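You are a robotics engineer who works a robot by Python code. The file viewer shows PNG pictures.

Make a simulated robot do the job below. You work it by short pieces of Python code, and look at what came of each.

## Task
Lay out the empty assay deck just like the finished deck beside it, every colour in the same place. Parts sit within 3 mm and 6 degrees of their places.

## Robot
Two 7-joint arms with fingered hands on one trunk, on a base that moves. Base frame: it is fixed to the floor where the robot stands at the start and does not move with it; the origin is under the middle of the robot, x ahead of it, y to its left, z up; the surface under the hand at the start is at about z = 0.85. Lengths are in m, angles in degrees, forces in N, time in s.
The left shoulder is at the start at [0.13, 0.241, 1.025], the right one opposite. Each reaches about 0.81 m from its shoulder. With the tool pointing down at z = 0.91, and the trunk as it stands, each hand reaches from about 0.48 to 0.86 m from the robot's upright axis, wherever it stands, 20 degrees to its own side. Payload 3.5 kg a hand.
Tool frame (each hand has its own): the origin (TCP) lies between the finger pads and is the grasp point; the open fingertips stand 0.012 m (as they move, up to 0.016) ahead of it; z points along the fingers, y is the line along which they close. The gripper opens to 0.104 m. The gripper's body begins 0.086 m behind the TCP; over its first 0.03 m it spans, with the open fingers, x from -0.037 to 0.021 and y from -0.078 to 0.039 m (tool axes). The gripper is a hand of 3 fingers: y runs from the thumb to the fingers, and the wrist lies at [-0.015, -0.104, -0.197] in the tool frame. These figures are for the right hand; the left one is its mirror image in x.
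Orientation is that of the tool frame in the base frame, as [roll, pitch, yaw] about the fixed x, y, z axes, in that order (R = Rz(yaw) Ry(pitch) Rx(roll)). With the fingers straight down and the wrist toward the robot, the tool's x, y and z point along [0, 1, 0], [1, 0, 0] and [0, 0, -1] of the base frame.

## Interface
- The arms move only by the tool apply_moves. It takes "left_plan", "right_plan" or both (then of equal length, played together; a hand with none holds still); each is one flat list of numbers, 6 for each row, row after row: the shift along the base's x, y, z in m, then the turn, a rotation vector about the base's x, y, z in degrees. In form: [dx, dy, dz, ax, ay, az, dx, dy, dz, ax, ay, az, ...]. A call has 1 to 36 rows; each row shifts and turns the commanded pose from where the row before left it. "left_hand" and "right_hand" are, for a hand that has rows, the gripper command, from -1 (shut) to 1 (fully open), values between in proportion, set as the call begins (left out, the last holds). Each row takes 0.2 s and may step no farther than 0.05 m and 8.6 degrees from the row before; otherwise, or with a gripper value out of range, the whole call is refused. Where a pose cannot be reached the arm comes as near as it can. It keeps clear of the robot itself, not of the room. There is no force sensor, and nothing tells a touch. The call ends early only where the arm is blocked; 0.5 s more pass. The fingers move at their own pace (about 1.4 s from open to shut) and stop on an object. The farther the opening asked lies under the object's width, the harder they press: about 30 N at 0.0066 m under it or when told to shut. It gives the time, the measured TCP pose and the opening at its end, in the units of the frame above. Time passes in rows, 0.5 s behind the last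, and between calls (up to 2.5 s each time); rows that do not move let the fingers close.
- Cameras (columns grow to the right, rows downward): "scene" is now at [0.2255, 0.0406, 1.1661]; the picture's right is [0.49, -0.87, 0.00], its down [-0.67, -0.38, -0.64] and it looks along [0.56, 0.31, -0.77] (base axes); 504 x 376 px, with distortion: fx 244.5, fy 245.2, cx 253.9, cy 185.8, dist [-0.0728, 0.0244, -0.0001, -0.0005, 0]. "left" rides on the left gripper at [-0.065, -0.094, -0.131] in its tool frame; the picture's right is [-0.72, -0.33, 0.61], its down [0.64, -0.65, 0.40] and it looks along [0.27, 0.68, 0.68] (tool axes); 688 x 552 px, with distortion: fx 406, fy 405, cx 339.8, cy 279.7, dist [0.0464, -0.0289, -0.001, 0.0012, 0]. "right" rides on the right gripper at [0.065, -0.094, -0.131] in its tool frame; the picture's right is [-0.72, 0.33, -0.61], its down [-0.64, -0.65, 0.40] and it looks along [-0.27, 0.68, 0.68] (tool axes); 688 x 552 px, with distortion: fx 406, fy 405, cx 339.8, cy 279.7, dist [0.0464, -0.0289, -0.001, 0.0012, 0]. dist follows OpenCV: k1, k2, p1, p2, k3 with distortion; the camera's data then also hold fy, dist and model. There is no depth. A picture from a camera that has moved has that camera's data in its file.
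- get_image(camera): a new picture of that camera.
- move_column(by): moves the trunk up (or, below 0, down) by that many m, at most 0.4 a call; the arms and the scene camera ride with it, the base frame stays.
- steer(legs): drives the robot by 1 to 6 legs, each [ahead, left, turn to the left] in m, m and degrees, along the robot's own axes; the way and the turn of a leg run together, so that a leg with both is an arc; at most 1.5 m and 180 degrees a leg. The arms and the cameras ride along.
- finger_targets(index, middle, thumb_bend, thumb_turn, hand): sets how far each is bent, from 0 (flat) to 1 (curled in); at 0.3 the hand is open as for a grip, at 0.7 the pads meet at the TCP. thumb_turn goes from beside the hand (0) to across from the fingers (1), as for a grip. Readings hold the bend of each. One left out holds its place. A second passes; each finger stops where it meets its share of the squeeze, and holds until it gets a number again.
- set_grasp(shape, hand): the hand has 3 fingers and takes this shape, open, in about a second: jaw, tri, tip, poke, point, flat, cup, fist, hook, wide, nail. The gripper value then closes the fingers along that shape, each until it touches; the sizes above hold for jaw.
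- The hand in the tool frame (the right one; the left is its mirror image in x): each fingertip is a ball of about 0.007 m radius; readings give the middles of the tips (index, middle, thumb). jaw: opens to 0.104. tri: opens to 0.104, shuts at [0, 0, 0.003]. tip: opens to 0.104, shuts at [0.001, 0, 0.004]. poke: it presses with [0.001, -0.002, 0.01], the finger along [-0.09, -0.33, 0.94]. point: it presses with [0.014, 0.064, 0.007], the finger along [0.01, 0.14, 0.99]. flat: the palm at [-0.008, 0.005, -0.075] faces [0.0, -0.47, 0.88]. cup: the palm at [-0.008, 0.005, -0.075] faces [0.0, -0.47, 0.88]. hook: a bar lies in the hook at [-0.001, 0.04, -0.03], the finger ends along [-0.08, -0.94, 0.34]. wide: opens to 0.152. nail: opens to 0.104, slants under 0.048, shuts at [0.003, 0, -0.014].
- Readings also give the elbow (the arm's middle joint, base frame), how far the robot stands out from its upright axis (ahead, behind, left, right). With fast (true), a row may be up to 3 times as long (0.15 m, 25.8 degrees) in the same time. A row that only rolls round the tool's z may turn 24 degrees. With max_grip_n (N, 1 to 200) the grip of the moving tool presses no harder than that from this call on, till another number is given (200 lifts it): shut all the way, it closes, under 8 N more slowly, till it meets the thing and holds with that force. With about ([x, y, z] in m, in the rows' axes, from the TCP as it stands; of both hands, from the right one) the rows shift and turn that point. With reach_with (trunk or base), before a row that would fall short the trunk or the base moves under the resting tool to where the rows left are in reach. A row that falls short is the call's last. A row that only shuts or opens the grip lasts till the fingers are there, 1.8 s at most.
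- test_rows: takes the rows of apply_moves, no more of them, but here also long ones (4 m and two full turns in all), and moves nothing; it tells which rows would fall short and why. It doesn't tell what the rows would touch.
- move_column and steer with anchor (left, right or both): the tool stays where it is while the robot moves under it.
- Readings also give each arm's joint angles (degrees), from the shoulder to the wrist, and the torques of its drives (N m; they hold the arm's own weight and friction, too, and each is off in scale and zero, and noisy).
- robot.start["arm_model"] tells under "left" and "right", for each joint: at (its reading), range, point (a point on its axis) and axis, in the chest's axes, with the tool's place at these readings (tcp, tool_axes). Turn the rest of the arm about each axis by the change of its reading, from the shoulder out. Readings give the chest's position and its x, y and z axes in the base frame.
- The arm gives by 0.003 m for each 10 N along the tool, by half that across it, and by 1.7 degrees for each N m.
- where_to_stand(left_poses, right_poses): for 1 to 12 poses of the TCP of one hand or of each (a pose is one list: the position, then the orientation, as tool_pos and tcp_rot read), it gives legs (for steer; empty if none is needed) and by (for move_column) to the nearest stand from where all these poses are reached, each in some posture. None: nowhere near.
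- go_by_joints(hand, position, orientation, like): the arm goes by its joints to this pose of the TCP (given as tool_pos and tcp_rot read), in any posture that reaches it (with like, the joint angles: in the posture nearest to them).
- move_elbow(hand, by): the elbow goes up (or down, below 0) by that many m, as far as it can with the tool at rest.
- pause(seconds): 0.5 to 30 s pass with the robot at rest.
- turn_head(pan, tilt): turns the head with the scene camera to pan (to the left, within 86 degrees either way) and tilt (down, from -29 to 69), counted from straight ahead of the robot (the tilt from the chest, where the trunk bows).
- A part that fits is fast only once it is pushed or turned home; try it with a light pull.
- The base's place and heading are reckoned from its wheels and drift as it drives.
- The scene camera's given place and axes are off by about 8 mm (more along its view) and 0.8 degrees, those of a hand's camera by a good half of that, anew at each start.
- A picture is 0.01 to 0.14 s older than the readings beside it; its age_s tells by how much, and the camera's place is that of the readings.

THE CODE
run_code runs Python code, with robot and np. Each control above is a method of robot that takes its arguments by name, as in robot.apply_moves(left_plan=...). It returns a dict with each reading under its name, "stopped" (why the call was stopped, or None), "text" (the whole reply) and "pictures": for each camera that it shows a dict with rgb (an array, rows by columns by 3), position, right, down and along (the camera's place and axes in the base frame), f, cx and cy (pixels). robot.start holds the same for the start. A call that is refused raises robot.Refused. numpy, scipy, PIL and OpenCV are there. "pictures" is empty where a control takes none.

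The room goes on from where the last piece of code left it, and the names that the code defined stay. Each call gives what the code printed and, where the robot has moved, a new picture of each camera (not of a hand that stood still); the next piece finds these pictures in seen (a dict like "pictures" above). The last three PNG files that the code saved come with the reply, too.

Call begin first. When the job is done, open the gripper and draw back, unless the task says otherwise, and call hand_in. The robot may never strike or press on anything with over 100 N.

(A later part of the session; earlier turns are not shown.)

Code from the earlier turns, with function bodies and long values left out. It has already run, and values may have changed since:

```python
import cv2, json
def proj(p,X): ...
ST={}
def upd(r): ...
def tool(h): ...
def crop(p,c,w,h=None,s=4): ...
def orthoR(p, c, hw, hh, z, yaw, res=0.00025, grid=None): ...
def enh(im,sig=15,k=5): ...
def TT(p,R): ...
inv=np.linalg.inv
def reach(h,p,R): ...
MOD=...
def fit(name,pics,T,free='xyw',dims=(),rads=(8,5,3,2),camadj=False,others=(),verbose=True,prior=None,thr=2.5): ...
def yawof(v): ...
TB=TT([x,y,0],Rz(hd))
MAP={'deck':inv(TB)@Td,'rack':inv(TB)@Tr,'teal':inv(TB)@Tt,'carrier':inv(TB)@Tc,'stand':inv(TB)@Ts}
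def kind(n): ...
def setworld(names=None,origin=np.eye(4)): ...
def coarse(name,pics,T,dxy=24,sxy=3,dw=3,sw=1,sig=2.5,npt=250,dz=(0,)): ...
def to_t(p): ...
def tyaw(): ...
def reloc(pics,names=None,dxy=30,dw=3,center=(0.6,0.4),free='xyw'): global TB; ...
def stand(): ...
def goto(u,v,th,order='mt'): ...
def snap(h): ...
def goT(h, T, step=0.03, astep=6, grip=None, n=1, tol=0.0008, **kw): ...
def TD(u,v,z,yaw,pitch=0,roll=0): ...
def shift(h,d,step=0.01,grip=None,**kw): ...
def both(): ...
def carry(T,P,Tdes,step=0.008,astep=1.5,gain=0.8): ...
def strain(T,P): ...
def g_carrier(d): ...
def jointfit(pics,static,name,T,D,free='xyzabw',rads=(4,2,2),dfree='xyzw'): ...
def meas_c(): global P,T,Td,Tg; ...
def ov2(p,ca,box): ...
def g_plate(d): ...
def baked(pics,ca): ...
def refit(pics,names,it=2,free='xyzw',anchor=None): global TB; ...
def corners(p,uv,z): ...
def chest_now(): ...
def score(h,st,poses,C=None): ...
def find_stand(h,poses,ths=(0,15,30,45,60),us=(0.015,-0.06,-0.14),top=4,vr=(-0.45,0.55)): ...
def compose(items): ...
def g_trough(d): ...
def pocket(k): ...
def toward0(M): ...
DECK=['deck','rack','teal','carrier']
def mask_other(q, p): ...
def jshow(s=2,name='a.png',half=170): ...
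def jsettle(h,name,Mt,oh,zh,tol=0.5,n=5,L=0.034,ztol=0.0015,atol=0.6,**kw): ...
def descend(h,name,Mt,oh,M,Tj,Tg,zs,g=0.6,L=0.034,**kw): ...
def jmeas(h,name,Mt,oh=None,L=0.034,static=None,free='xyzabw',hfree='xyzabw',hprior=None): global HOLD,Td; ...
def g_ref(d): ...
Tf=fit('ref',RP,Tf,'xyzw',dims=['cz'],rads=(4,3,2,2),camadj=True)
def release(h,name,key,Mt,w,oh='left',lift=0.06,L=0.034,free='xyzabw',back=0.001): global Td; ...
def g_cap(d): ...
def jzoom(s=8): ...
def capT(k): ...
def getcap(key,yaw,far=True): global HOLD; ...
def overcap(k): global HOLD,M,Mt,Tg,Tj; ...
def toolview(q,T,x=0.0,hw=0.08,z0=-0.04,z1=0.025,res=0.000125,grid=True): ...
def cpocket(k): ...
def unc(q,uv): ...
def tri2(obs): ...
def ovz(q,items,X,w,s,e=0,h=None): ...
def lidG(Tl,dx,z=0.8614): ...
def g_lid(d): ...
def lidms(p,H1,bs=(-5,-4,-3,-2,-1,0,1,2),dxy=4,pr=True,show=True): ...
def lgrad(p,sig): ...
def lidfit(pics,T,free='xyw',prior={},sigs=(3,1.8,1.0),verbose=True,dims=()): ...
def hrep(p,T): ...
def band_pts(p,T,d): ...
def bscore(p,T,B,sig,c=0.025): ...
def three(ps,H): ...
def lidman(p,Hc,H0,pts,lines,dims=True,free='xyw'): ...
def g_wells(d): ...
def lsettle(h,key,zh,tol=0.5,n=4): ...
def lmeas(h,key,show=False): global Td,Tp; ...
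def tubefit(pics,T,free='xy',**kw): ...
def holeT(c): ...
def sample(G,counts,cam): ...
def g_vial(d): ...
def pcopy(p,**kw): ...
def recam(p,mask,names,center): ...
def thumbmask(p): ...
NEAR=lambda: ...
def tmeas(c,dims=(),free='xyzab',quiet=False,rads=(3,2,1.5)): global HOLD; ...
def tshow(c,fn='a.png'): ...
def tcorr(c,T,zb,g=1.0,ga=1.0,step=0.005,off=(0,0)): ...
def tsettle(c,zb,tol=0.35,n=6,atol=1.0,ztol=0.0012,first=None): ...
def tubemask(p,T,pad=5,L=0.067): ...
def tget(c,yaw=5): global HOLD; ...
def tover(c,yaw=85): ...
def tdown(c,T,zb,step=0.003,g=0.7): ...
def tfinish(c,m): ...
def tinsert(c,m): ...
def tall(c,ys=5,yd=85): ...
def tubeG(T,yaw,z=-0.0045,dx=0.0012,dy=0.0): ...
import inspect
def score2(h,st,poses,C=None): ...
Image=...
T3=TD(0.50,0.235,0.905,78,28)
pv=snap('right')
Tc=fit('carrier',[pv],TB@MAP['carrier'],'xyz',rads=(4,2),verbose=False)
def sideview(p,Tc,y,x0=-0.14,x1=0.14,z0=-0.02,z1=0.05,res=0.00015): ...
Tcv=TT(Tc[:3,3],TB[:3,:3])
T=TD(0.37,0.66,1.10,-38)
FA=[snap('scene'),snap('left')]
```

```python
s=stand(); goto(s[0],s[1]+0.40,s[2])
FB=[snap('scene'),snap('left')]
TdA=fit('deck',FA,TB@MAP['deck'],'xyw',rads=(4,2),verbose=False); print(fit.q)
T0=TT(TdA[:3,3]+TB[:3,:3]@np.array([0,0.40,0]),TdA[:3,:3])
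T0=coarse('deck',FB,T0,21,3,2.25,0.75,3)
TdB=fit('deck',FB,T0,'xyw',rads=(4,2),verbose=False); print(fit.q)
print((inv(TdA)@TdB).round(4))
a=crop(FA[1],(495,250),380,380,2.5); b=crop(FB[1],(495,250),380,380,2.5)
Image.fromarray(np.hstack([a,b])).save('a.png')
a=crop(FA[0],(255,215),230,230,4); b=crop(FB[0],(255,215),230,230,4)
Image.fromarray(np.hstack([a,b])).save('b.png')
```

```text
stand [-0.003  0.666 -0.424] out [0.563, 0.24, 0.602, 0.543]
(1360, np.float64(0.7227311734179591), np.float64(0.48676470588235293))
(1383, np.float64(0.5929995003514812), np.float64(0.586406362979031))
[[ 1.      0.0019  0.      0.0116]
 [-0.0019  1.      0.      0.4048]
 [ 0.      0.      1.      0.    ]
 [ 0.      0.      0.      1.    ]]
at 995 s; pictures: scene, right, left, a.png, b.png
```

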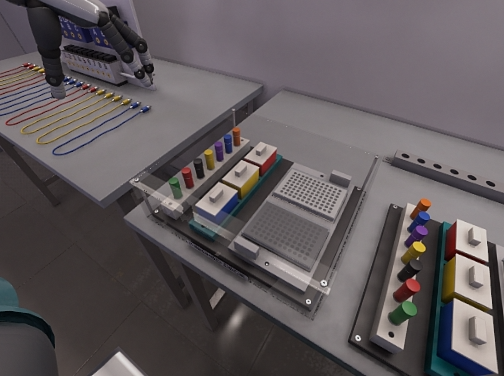

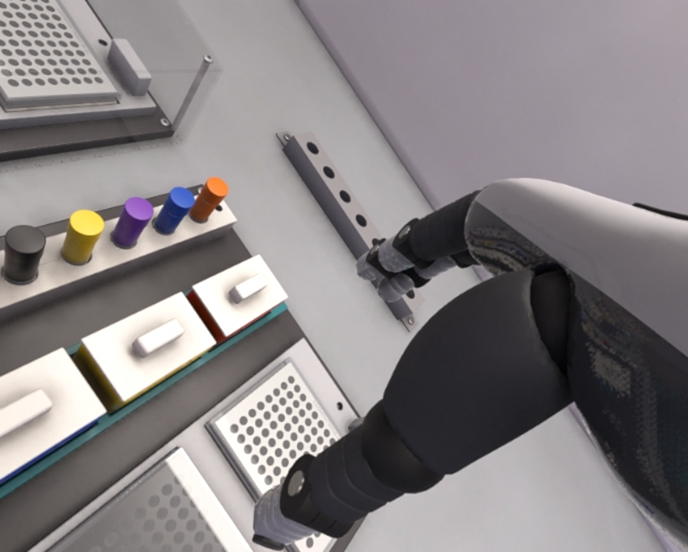

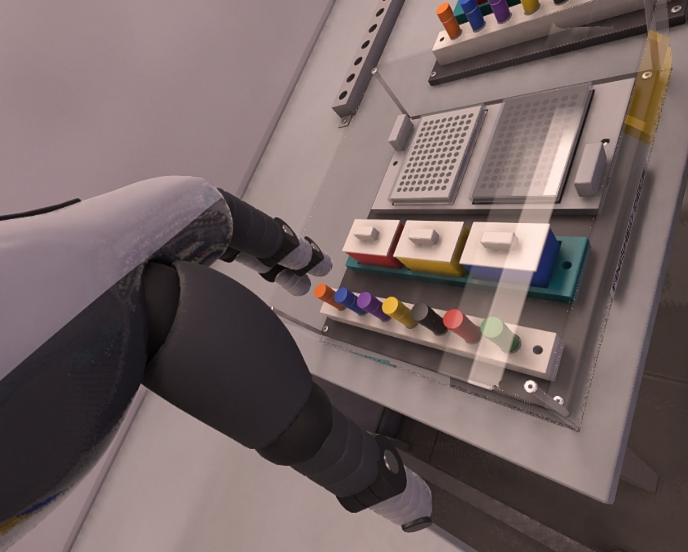

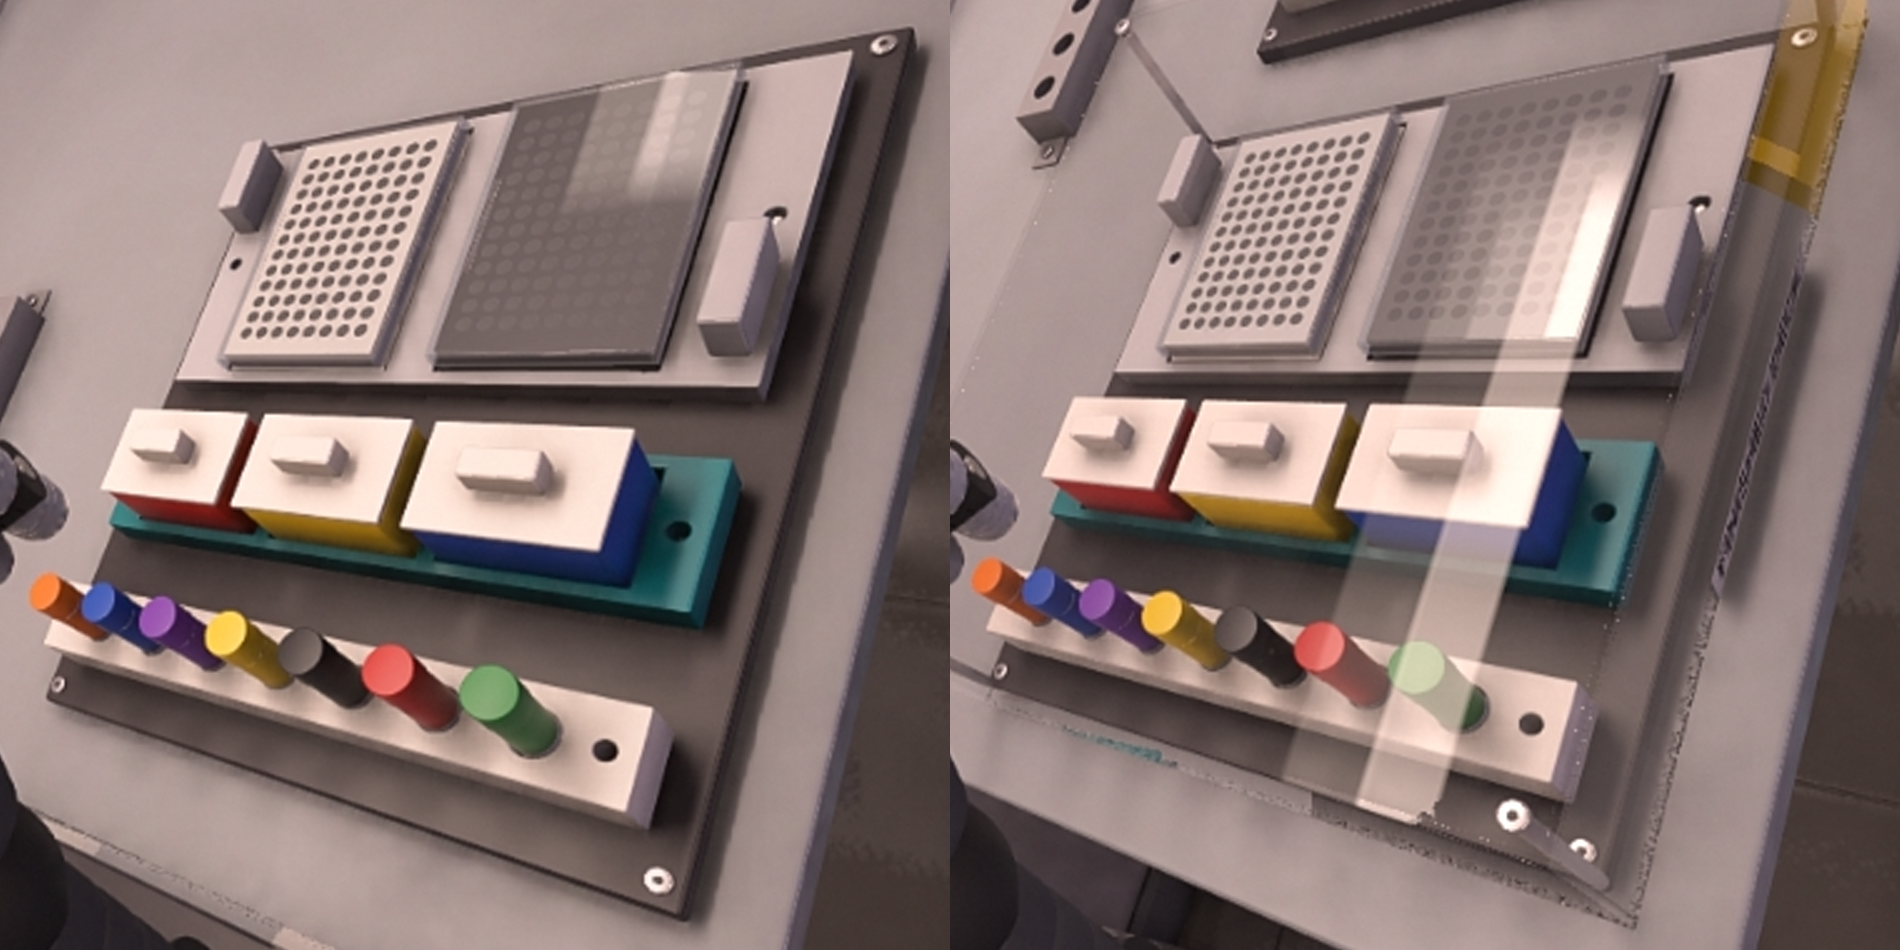

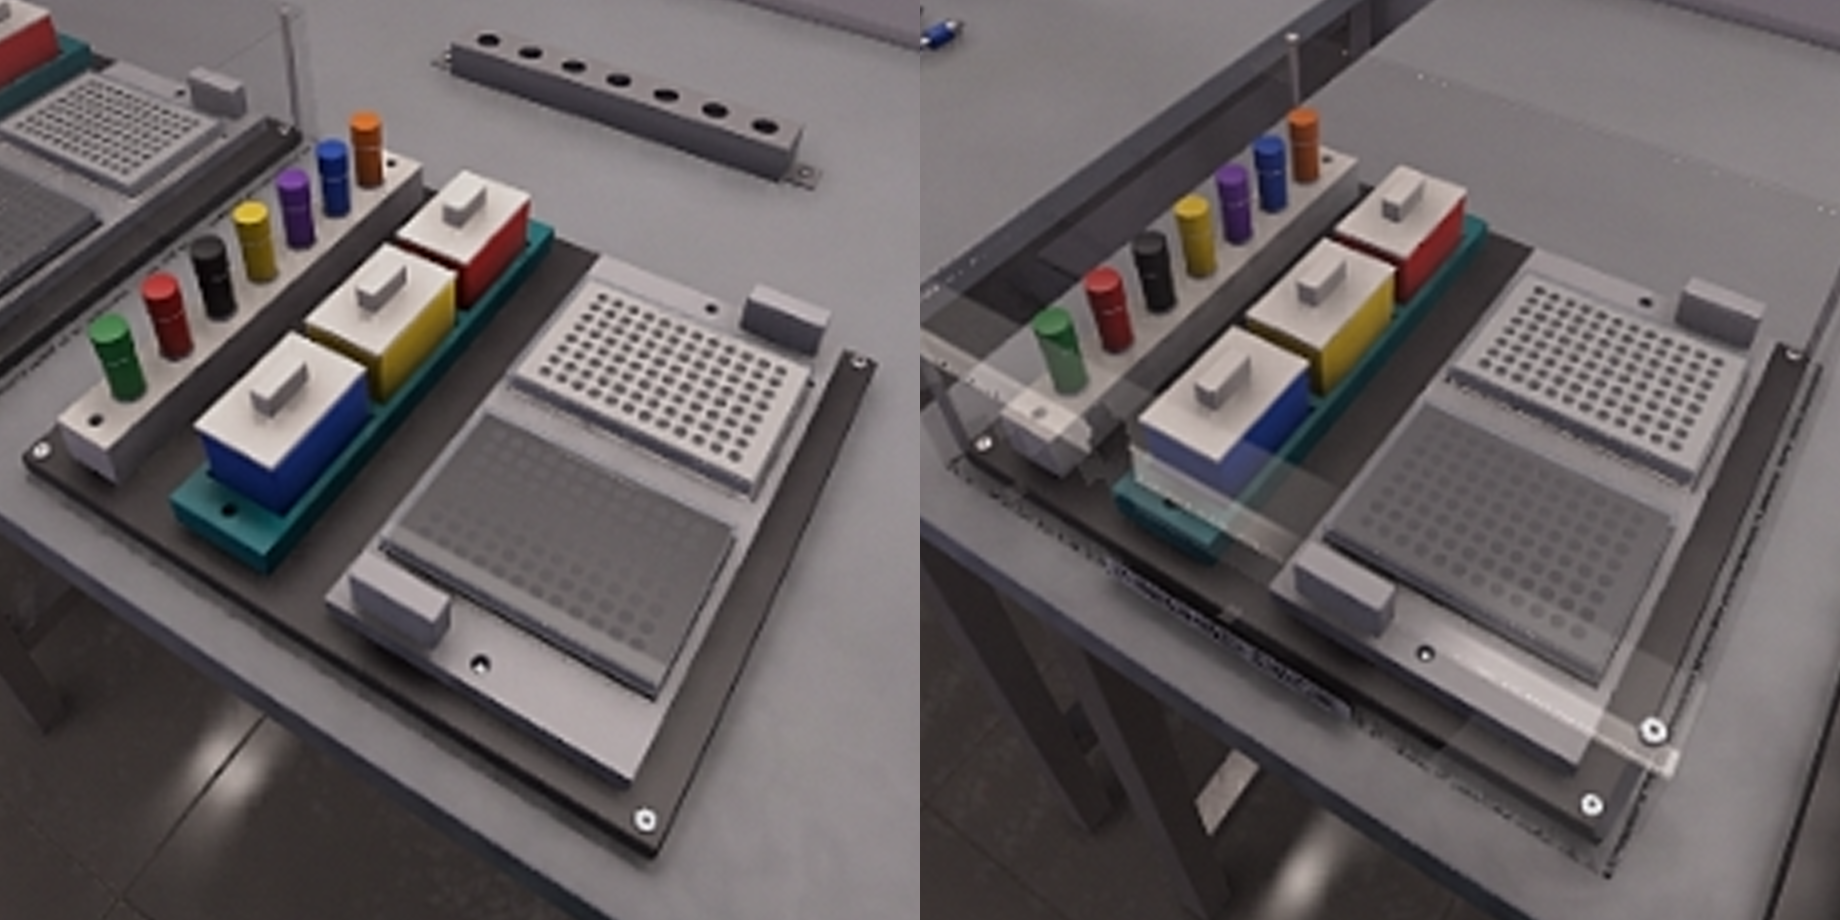

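```python
names=[n for n in MAP if n not in('deck','stand')]
D=MAP['deck']
def partfit(pics,Td,n,free):
    T=Td@inv(D)@MAP[n]
    T=fit(n,pics,T,free,rads=(3,1.5),verbose=False); q=fit.q
    return inv(Td)@T,q
# anchor each deck on all its parts together
def anchor(pics,Td):
    O=TT([0.4765,0.4679,0.86],np.eye(3)); setworld(DECK,O)
    T=Td@inv(D)@O
    T=fit('world',pics,T,'xyw',rads=(4,2),verbose=False); print('world',np.round(fit.q,2))
    return T@inv(O)@D
TA=anchor(FA,TdA); TBb=anchor(FB,TdB)
print(((inv(TdA)@TA)[:3,3]*1000).round(1),((inv(TdB)@TBb)[:3,3]*1000).round(1))
for n in ['deck']+names:
    try:
        fr='xy' if n.startswith('tube') else 'xyw'
        A,qa=partfit(FA,TA,n,fr); B,qb=partfit(FB,TBb,n,fr)
        d=(A[:3,3]-B[:3,3])*1000; w=(yawof(A[:3,0])-yawof(B[:3,0])+180)%360-180
        A2,_=partfit(FA,TA,n,'xyz'); B2,_=partfit(FB,TBb,n,'xyz')
        print(n.ljust(14),d[:2].round(1),round(w,2),'xyz',((A2[:3,3]-B2[:3,3])*1000).round(1),np.round(qa,2),np.round(qb,2))
    except Exception as e: print(n,'fail',e)
setworld(DECK+['stand'])
```

```text
world [7393.      0.61    0.55]
world [7506.      0.51    0.63]
[-0.3  1.2  0. ] [-0.6  1.   0. ]
deck           [-0.2  0.8] 0.04 xyz [-0.4  1.   0.9] [1276.      0.52    0.63] [1298.      0.57    0.63]
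rack           [-0.1  0.1] 0.03 xyz [ 0.3 -0.2 -1.2] [1008.      0.23    0.72] [1000.      0.25    0.84]
teal           [ 0.1 -0.4] 0.05 xyz [ 0.4 -1.  -1.5] [1160.      0.54    0.55] [1163.      0.4     0.72]
carrier        [-0.  -0.9] 0.29 xyz [ 0.3 -1.4 -1.3] [2105.      0.67    0.52] [2109.      0.43    0.73]
trough_blue fail 'trough_blue'
trough_yellow fail 'trough_yellow'
trough_red fail 'trough_red'
cap_red fail 'cap_red'
cap_yellow fail 'cap_yellow'
cap_blue fail 'cap_blue'
plate_white fail 'plate_white'
plate_black fail 'plate_black'
tube_orange fail 'tube_orange'
tube_blue fail 'tube_blue'
tube_purple fail 'tube_purple'
tube_yellow fail 'tube_yellow'
tube_black fail 'tube_black'
tube_red fail 'tube_red'
tube_green fail 'tube_green'
at 995 s; pictures: none, as the robot has not moved
```

```python
print(MOD.keys()); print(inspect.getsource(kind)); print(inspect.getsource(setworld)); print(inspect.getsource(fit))
import traceback
try: partfit(FA,TA,'trough_blue','xy')
except Exception: traceback.print_exc()
```

```text
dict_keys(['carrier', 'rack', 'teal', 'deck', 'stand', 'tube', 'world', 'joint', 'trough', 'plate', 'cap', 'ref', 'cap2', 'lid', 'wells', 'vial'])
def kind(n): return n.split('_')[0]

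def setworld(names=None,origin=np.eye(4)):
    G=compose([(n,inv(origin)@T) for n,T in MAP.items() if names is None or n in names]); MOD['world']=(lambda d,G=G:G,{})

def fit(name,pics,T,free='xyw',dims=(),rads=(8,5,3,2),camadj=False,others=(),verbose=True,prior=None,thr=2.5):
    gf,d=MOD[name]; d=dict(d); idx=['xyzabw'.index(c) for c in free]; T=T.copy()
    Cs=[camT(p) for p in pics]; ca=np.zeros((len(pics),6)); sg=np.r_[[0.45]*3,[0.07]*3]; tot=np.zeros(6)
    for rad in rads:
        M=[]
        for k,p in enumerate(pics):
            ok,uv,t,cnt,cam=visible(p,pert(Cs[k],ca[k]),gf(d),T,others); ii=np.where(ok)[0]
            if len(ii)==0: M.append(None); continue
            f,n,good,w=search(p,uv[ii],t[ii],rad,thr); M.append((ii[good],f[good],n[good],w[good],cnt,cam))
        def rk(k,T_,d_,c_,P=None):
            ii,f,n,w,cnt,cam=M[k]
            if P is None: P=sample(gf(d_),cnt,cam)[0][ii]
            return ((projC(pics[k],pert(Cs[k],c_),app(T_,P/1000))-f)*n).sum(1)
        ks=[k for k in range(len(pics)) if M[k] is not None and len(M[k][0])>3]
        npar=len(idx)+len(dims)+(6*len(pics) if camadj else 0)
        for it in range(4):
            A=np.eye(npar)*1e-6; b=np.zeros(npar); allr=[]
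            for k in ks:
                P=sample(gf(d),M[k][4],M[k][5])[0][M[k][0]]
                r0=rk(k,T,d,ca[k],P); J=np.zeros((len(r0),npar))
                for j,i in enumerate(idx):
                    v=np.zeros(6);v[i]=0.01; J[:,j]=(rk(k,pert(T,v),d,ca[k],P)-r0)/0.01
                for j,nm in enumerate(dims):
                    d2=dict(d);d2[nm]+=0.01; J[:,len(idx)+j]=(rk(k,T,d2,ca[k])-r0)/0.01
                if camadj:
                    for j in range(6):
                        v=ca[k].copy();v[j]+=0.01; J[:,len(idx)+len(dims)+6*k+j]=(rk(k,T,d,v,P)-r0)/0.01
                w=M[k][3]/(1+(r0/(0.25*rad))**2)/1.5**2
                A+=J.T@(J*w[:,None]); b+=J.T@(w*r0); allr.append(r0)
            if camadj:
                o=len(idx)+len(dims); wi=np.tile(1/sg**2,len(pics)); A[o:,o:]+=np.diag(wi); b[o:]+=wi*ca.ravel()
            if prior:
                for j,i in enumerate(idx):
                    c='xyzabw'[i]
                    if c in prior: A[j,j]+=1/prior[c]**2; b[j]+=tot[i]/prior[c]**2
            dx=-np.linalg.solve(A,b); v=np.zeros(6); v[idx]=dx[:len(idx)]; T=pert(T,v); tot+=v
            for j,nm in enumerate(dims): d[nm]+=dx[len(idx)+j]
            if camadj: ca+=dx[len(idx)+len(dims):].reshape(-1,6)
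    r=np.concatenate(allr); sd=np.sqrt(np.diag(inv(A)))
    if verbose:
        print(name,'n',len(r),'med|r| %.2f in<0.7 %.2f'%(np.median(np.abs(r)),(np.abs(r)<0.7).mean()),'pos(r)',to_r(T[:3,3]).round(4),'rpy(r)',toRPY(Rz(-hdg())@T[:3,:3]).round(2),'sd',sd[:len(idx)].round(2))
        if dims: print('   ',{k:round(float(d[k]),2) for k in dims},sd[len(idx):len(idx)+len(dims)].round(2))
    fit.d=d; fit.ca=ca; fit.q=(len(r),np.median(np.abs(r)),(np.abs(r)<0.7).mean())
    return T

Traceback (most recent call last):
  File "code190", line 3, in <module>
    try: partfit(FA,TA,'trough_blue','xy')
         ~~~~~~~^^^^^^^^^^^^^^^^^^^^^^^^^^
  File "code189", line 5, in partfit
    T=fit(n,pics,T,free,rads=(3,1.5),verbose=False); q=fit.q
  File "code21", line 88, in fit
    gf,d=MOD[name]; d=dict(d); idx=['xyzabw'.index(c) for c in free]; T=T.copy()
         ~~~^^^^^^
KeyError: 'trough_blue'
at 995 s; pictures: none, as the robot has not moved
```

```python
def partfit(pics,Td,n,free):
    T=Td@inv(D)@MAP[n]
    T=fit(kind(n),pics,T,free,rads=(3,1.5),verbose=False); q=fit.q
    return inv(Td)@T,q
for n in names[3:]:
    try:
        fr='xy' if n.startswith('tube') else 'xyw'
        A,qa=partfit(FA,TA,n,fr); B,qb=partfit(FB,TBb,n,fr)
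        d=(A[:3,3]-B[:3,3])*1000; w=(yawof(A[:3,0])-yawof(B[:3,0])+180)%360-180
        A2,_=partfit(FA,TA,n,'xyz'); B2,_=partfit(FB,TBb,n,'xyz')
        print(n.ljust(14),d[:2].round(1),round(w,2),'xyz',((A2[:3,3]-B2[:3,3])*1000).round(1),np.round(qa,2),np.round(qb,2))
    except Exception as e: print(n,'fail',e)
# top views at the heights of the plates and of the trough lids
def topv(p,Td,z): return orthoR(p,Td[:2,3],0.18,0.15,z,yawof(Td[:3,0]),res=0.0004)
rowsv=[np.hstack([topv(FA[1],TA,z),topv(FB[1],TBb,z)]) for z in (0.8855,0.9315)]
Image.fromarray(np.vstack(rowsv)).save('a.png')
```

```text
trough_blue    [0.3 0.8] -0.13 xyz [0.2 0.9 0.4] [599.     0.54   0.65] [604.     0.69   0.5 ]
trough_yellow  [-1.   0.6] -0.67 xyz [-0.4  0.2 -0.6] [574.     0.58   0.56] [619.     0.54   0.62]
trough_red     [0.1 0.6] -1.04 xyz [ 0.4  0.5 -0.5] [630.     0.59   0.59] [646.     0.65   0.56]
cap_red        [-0.2  0.7] 0.06 xyz [ 0.9  0.1 -1.3] [223.     0.62   0.56] [225.     0.47   0.68]
cap_yellow     [0.4 0.6] -0.07 xyz [ 1.1 -0.  -1.2] [228.     0.39   0.52] [231.     0.43   0.74]
cap_blue       [0.5 0.9] 0.04 xyz [ 0.8  0.3 -1.2] [232.     0.32   0.54] [232.     0.49   0.66]
plate_white    [-0.5  0.4] -0.35 xyz [-1.2  1.2  1.1] [1255.      0.25    0.76] [1266.      0.25    0.74]
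plate_black    [ 0.4 -0.5] -0.35 xyz [ 0.3 -0.2  0.5] [996.     0.46   0.62] [1124.      0.69    0.51]
tube_orange    [1.  0.4] 0.0 xyz [ 1.6  0.3 -1.3] [114.     0.24   0.86] [103.     0.12   0.96]
tube_blue      [ 0.8 -0.5] 0.0 xyz [ 1.6 -0.6 -1.7] [116.     0.24   0.87] [113.     0.12   0.91]
tube_purple    [0.8 0.1] 0.0 xyz [ 1.4 -0.  -1.4] [118.     0.18   0.85] [116.     0.16   0.92]
tube_yellow    [-0.1  0.3] 0.0 xyz [ 0.6  0.1 -1.8] [120.     0.16   0.83] [119.     0.23   0.92]
tube_black     [1.1 0.2] 0.0 xyz [ 1.4  0.2 -2.8] [120.     0.15   0.8 ] [119.     0.17   0.78]
tube_red       [ 0.8 -0.3] 0.0 xyz [ 0.9 -0.4 -1.7] [119.     0.11   0.86] [120.     0.18   0.78]
tube_green     [ 0.7 -0.7] 0.0 xyz [ 0.7 -0.7 -1.2] [120.     0.14   0.85] [120.     0.18   0.76]
at 995 s; pictures: a.png
```

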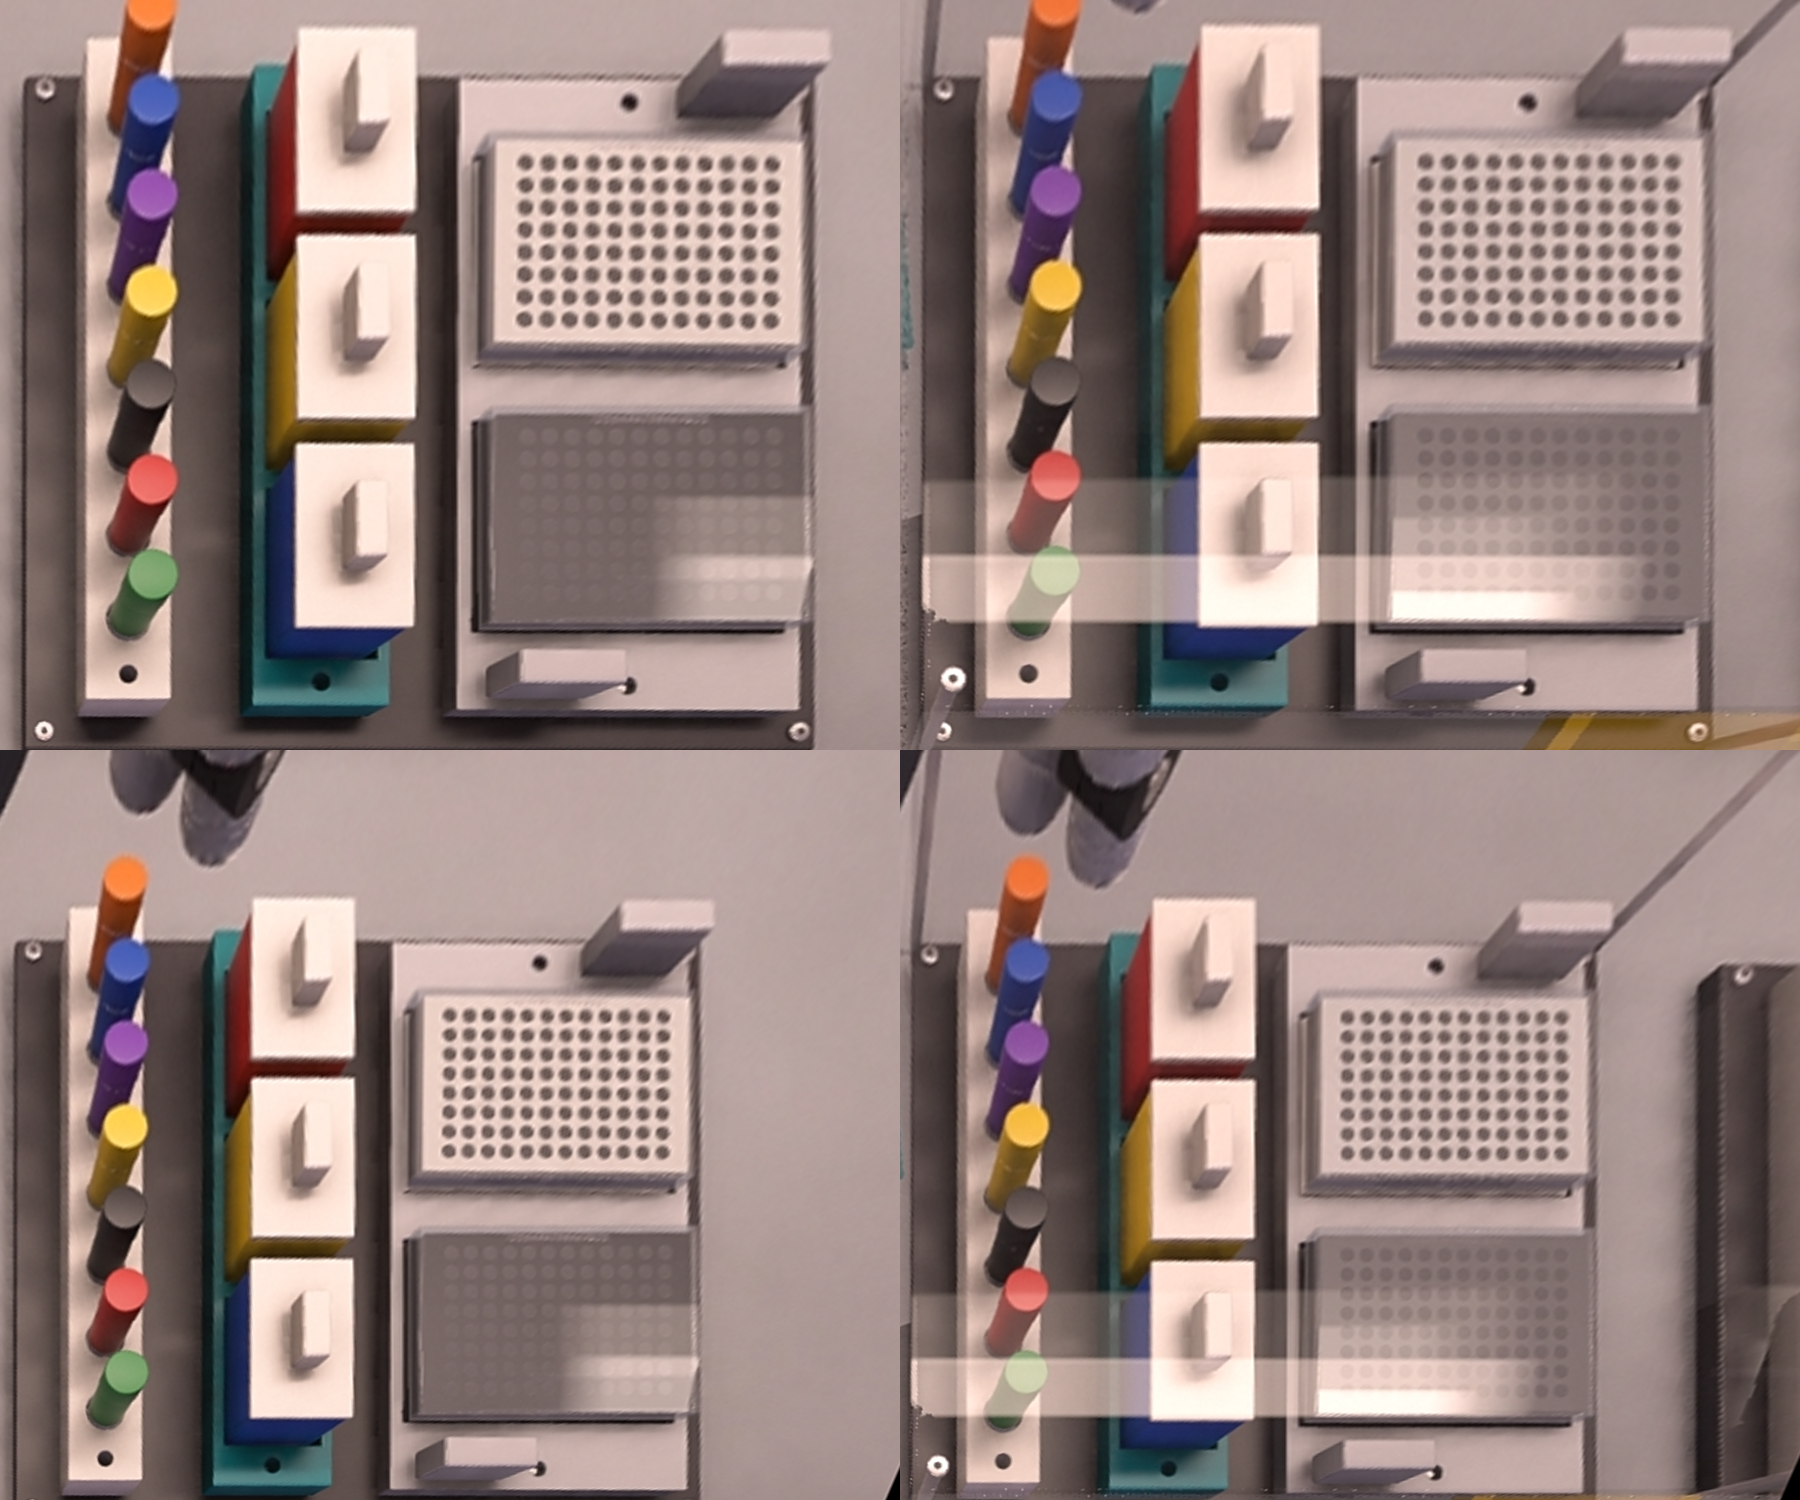

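```python
reloc([snap('scene'),snap('right')],DECK+['stand'])
print(stand(), to_t(tool('right')[0]))
Tref=inv(TB)@TBb; print(Tref[:3,3])
T=TD(0.47,0.68,1.01,32); print(reach('right',T[:3,3],T[:3,:3]))
if reach('right',T[:3,3],T[:3,:3])[0]<1:
    goT('right',TD(0.47,0.68,1.05,32)); goT('right',T)
pr=snap('right')
Tb=TBb@inv(D)@MAP['plate_black']; Tw=TBb@inv(D)@MAP['plate_white']
c=(Tb[:2,3]+Tw[:2,3])/2
im=orthoR(pr,c,0.08,0.115,0.8845,tyaw(),res=0.00018)
Image.fromarray(np.hstack([im,enh(im,40,3)])).save('a.png')
```

```text
reloc shift [-0.3  5.7  0. ] -0.13 q [3981.      0.6     0.56]
[-0.00393558  0.65917968 -0.29746074] [0.47968374 0.4555748  1.05      ]
[0.48564389 0.86761368 0.86055924]
(np.float64(0.0), 32, array([118.,  20., -80., 112.,  75., -81.,  62.]))
right at [0.4701 0.6788 1.0498] err [ 0.3 -1.2 -0.2] [0.15 0.11 0.14] q [109  16 -63 109  72 -96  56] w 0.0959
right at [0.4688 0.6809 1.0103] err [-1.3  0.7  0.3] [ 0.01  0.11 -0.3 ] q [105  16 -66 113  67 -94  58] w 0.0959
at 1006 s; pictures: scene, right, a.png
```

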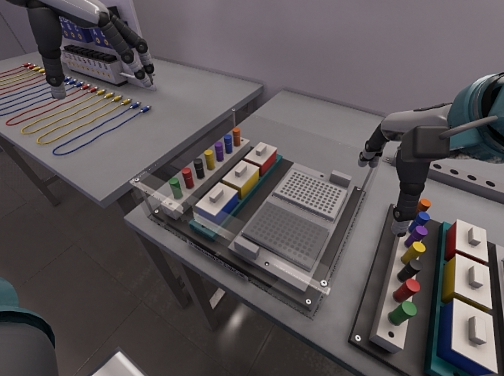

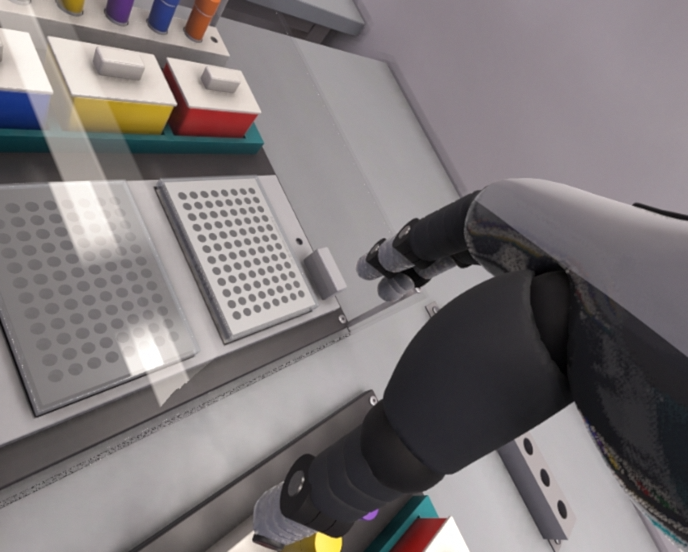

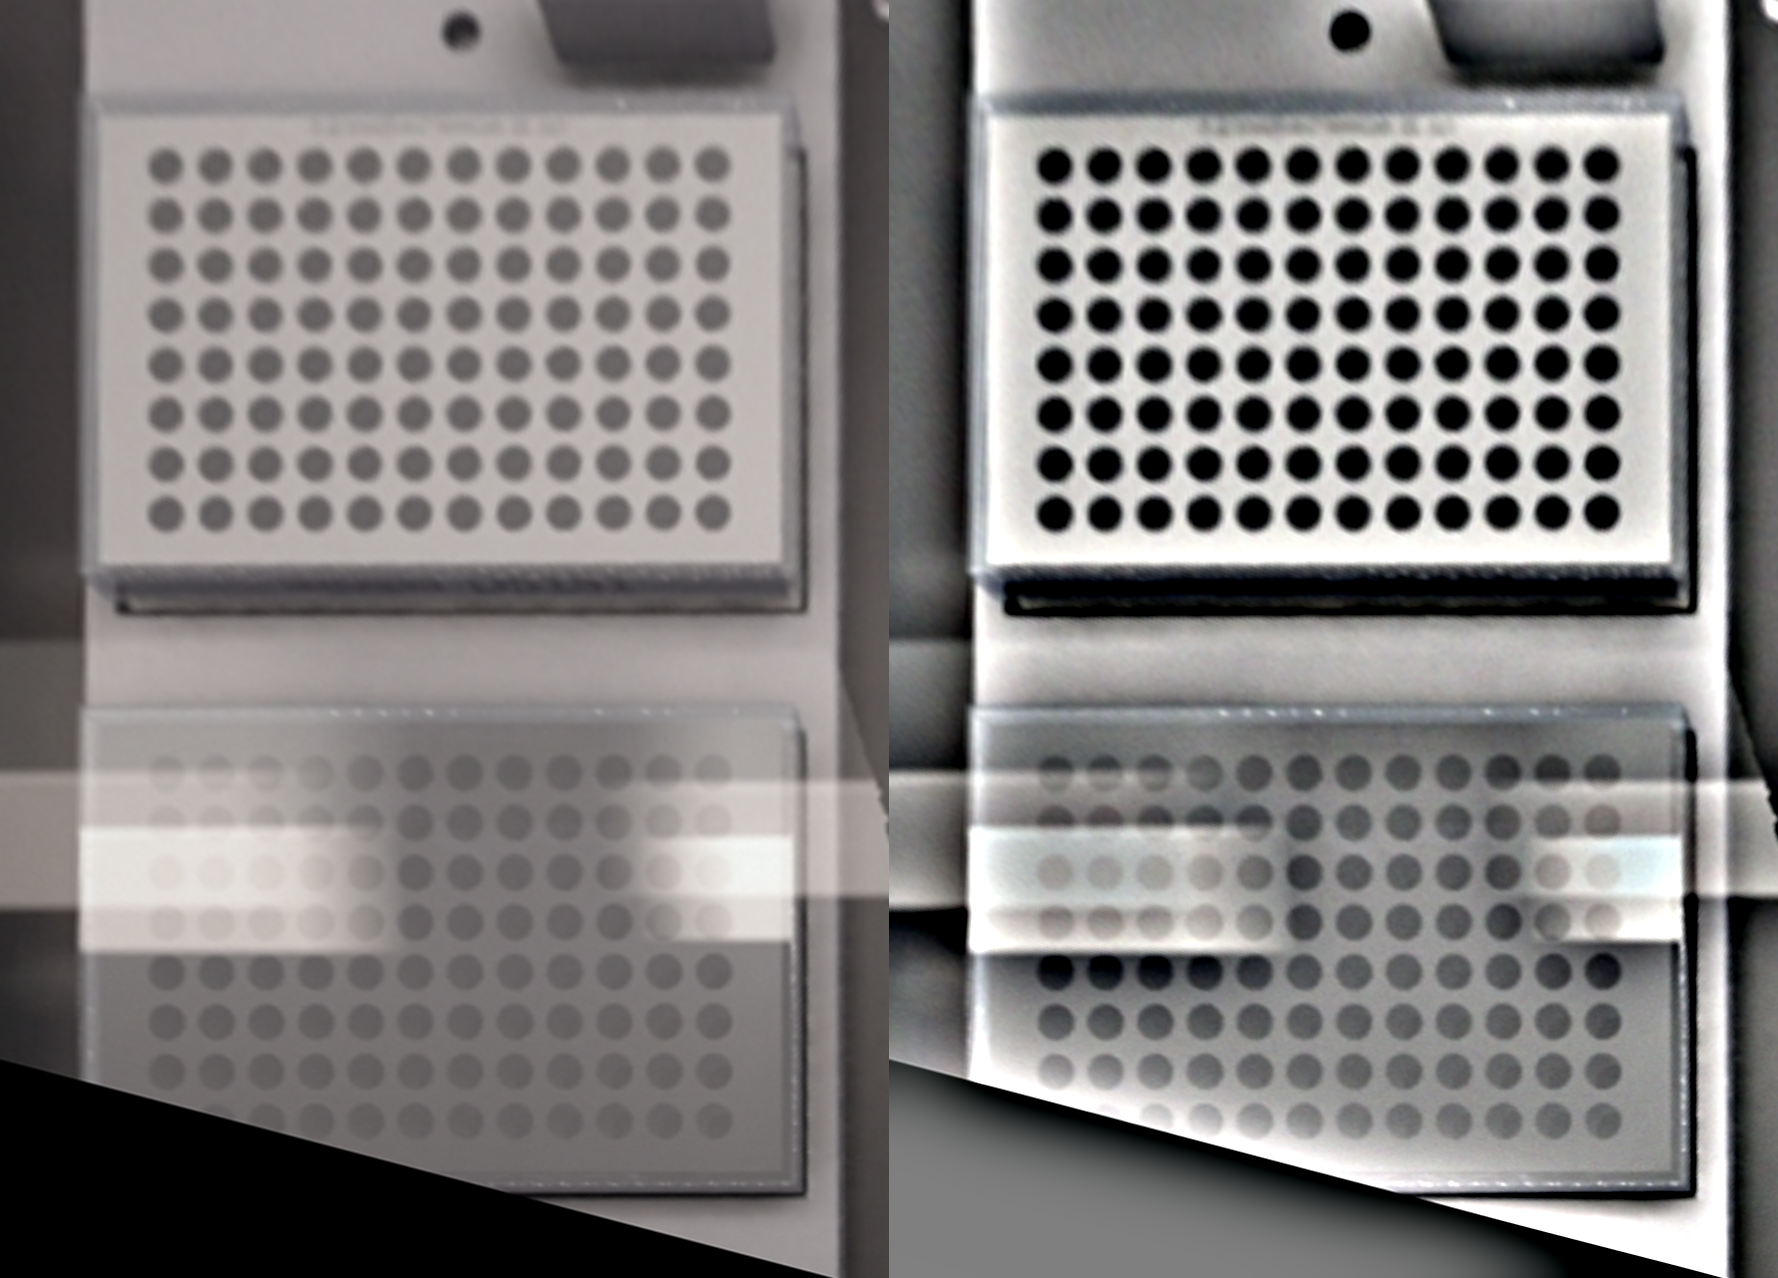

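```python
views=[]
for k in range(2):
    s=stand(); goto(s[0]-0.10,s[1],s[2])
    p=snap('right'); views.append(p)
ims=[]
for p in views:
    T0=Tb.copy()
    try:
        Tc_=fit('carrier',[p],TBb@inv(D)@MAP['carrier'],'xyw',rads=(8,5,3,2),verbose=False); T0=Tc_@inv(MAP['carrier'])@MAP['plate_black']
    except Exception as e: print(e)
    im=orthoR(p,T0[:2,3],0.08,0.065,0.8845,tyaw(),res=0.00018)
    ims.append(np.hstack([im,enh(im,30,4)]))
Image.fromarray(np.vstack(ims)).save('a.png')
```

```text
stand [-0.107  0.661 -0.297] out [0.549, 0.24, 0.602, 0.364]
stand [-0.21   0.66  -0.197] out [0.549, 0.24, 0.602, 0.364]
at 1012 s; pictures: scene, right, left, a.png
```

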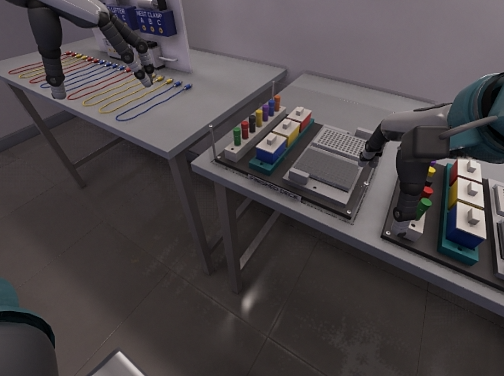

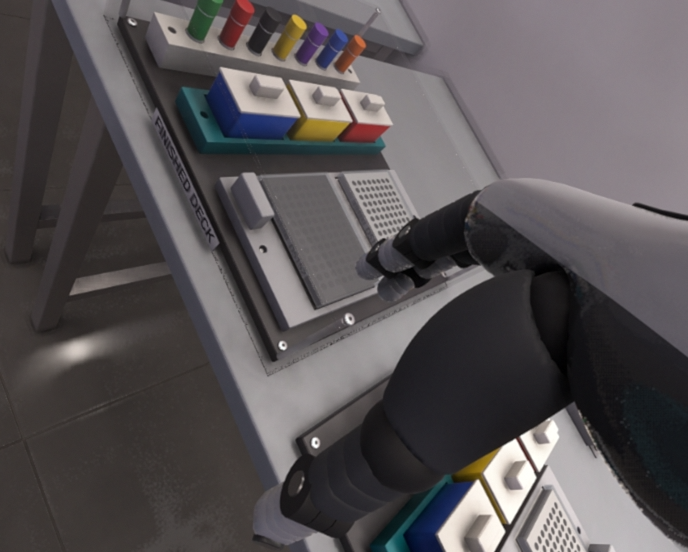

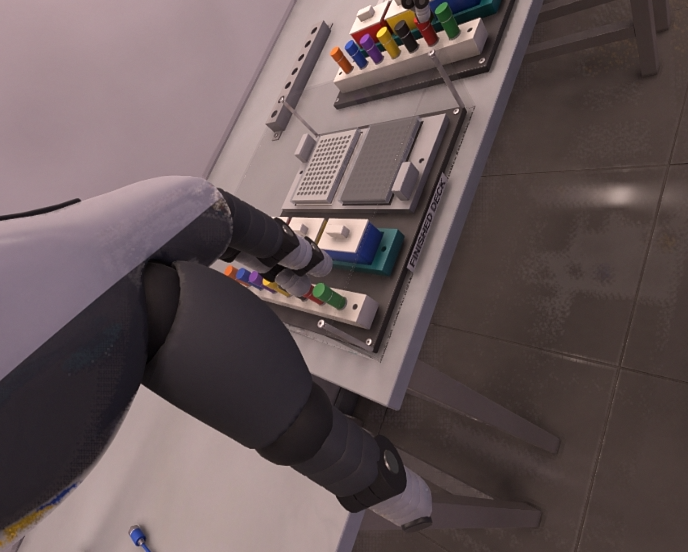

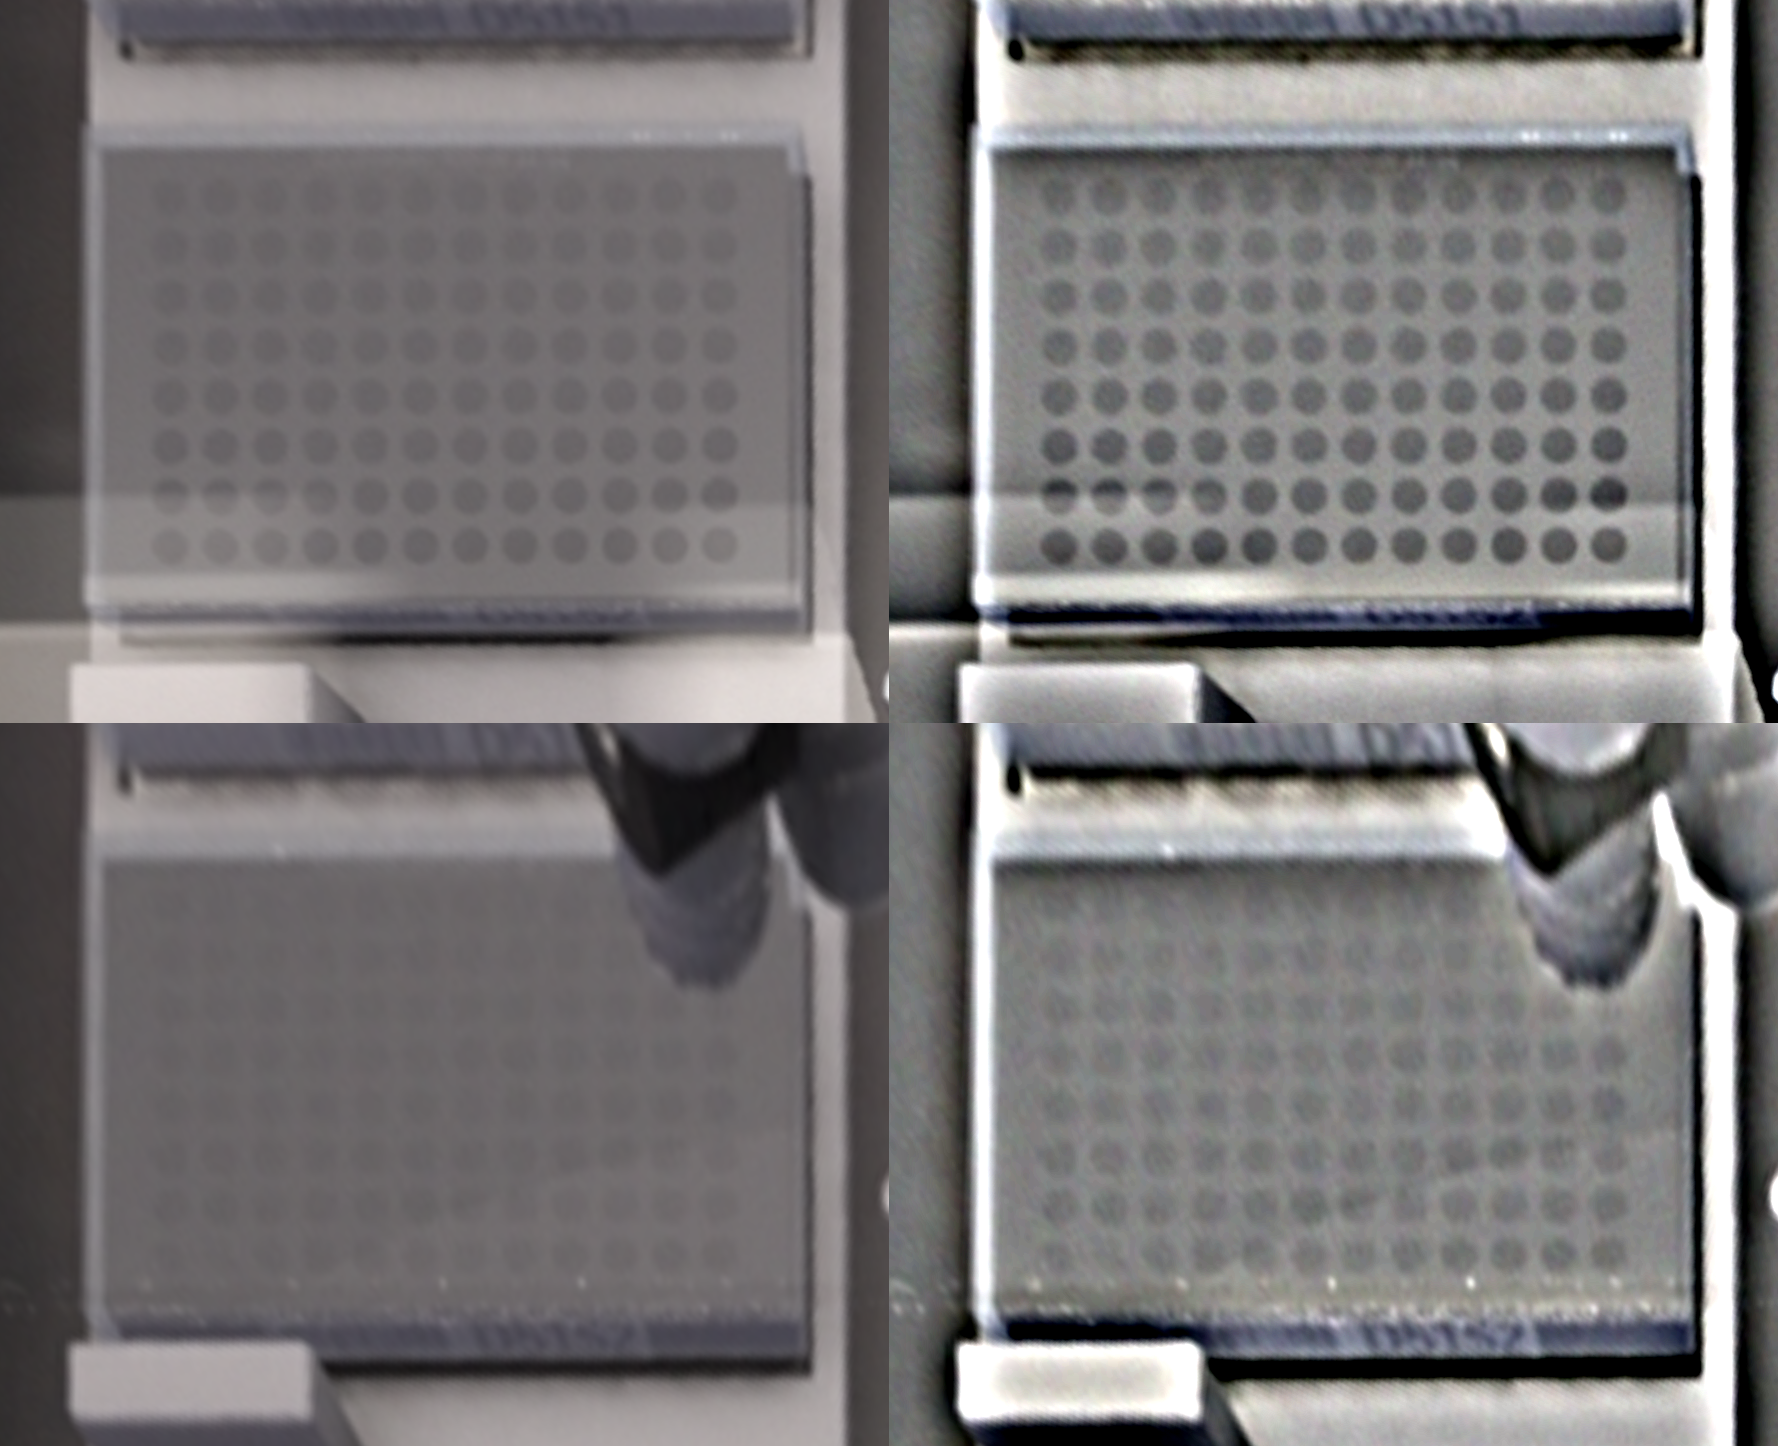

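```python
s=stand(); goto(s[0]-0.008,s[1]-0.40,s[2])
p=snap('right')
Tc_=fit('carrier',[p],TB@MAP['carrier'],'xyw',rads=(10,8,5,3,2),verbose=False); T0=Tc_@inv(MAP['carrier'])@MAP['plate_black']
im=orthoR(p,T0[:2,3],0.08,0.075,0.8845,tyaw(),res=0.00018)
Image.fromarray(np.hstack([im,enh(im,30,4)])).save('a.png')
Image.fromarray(np.asarray(p['rgb']).astype(np.uint8)).save('b.png')
s=stand(); goto(s[0]-0.15,s[1],s[2])
shift('right',[0,-0.12,0.05],0.03,grip=1.0)
upd(robot.turn_head(pan=15,tilt=28))
print(to_t(tool('right')[0]),to_t(tool('left')[0]),ST['right_grip_width'],ST['left_grip_width'])
```

```text
stand [-0.221  0.255  0.003] out [0.549, 0.24, 0.602, 0.364]
stand [-0.371  0.257 -0.297] out [0.546, 0.24, 0.602, 0.364]
[0.07999639 0.16246194 1.0583    ] [0.00231512 0.66419753 1.099     ] 0.0959 0.0985
at 1024 s; pictures: scene, right, left, a.png, b.png
```

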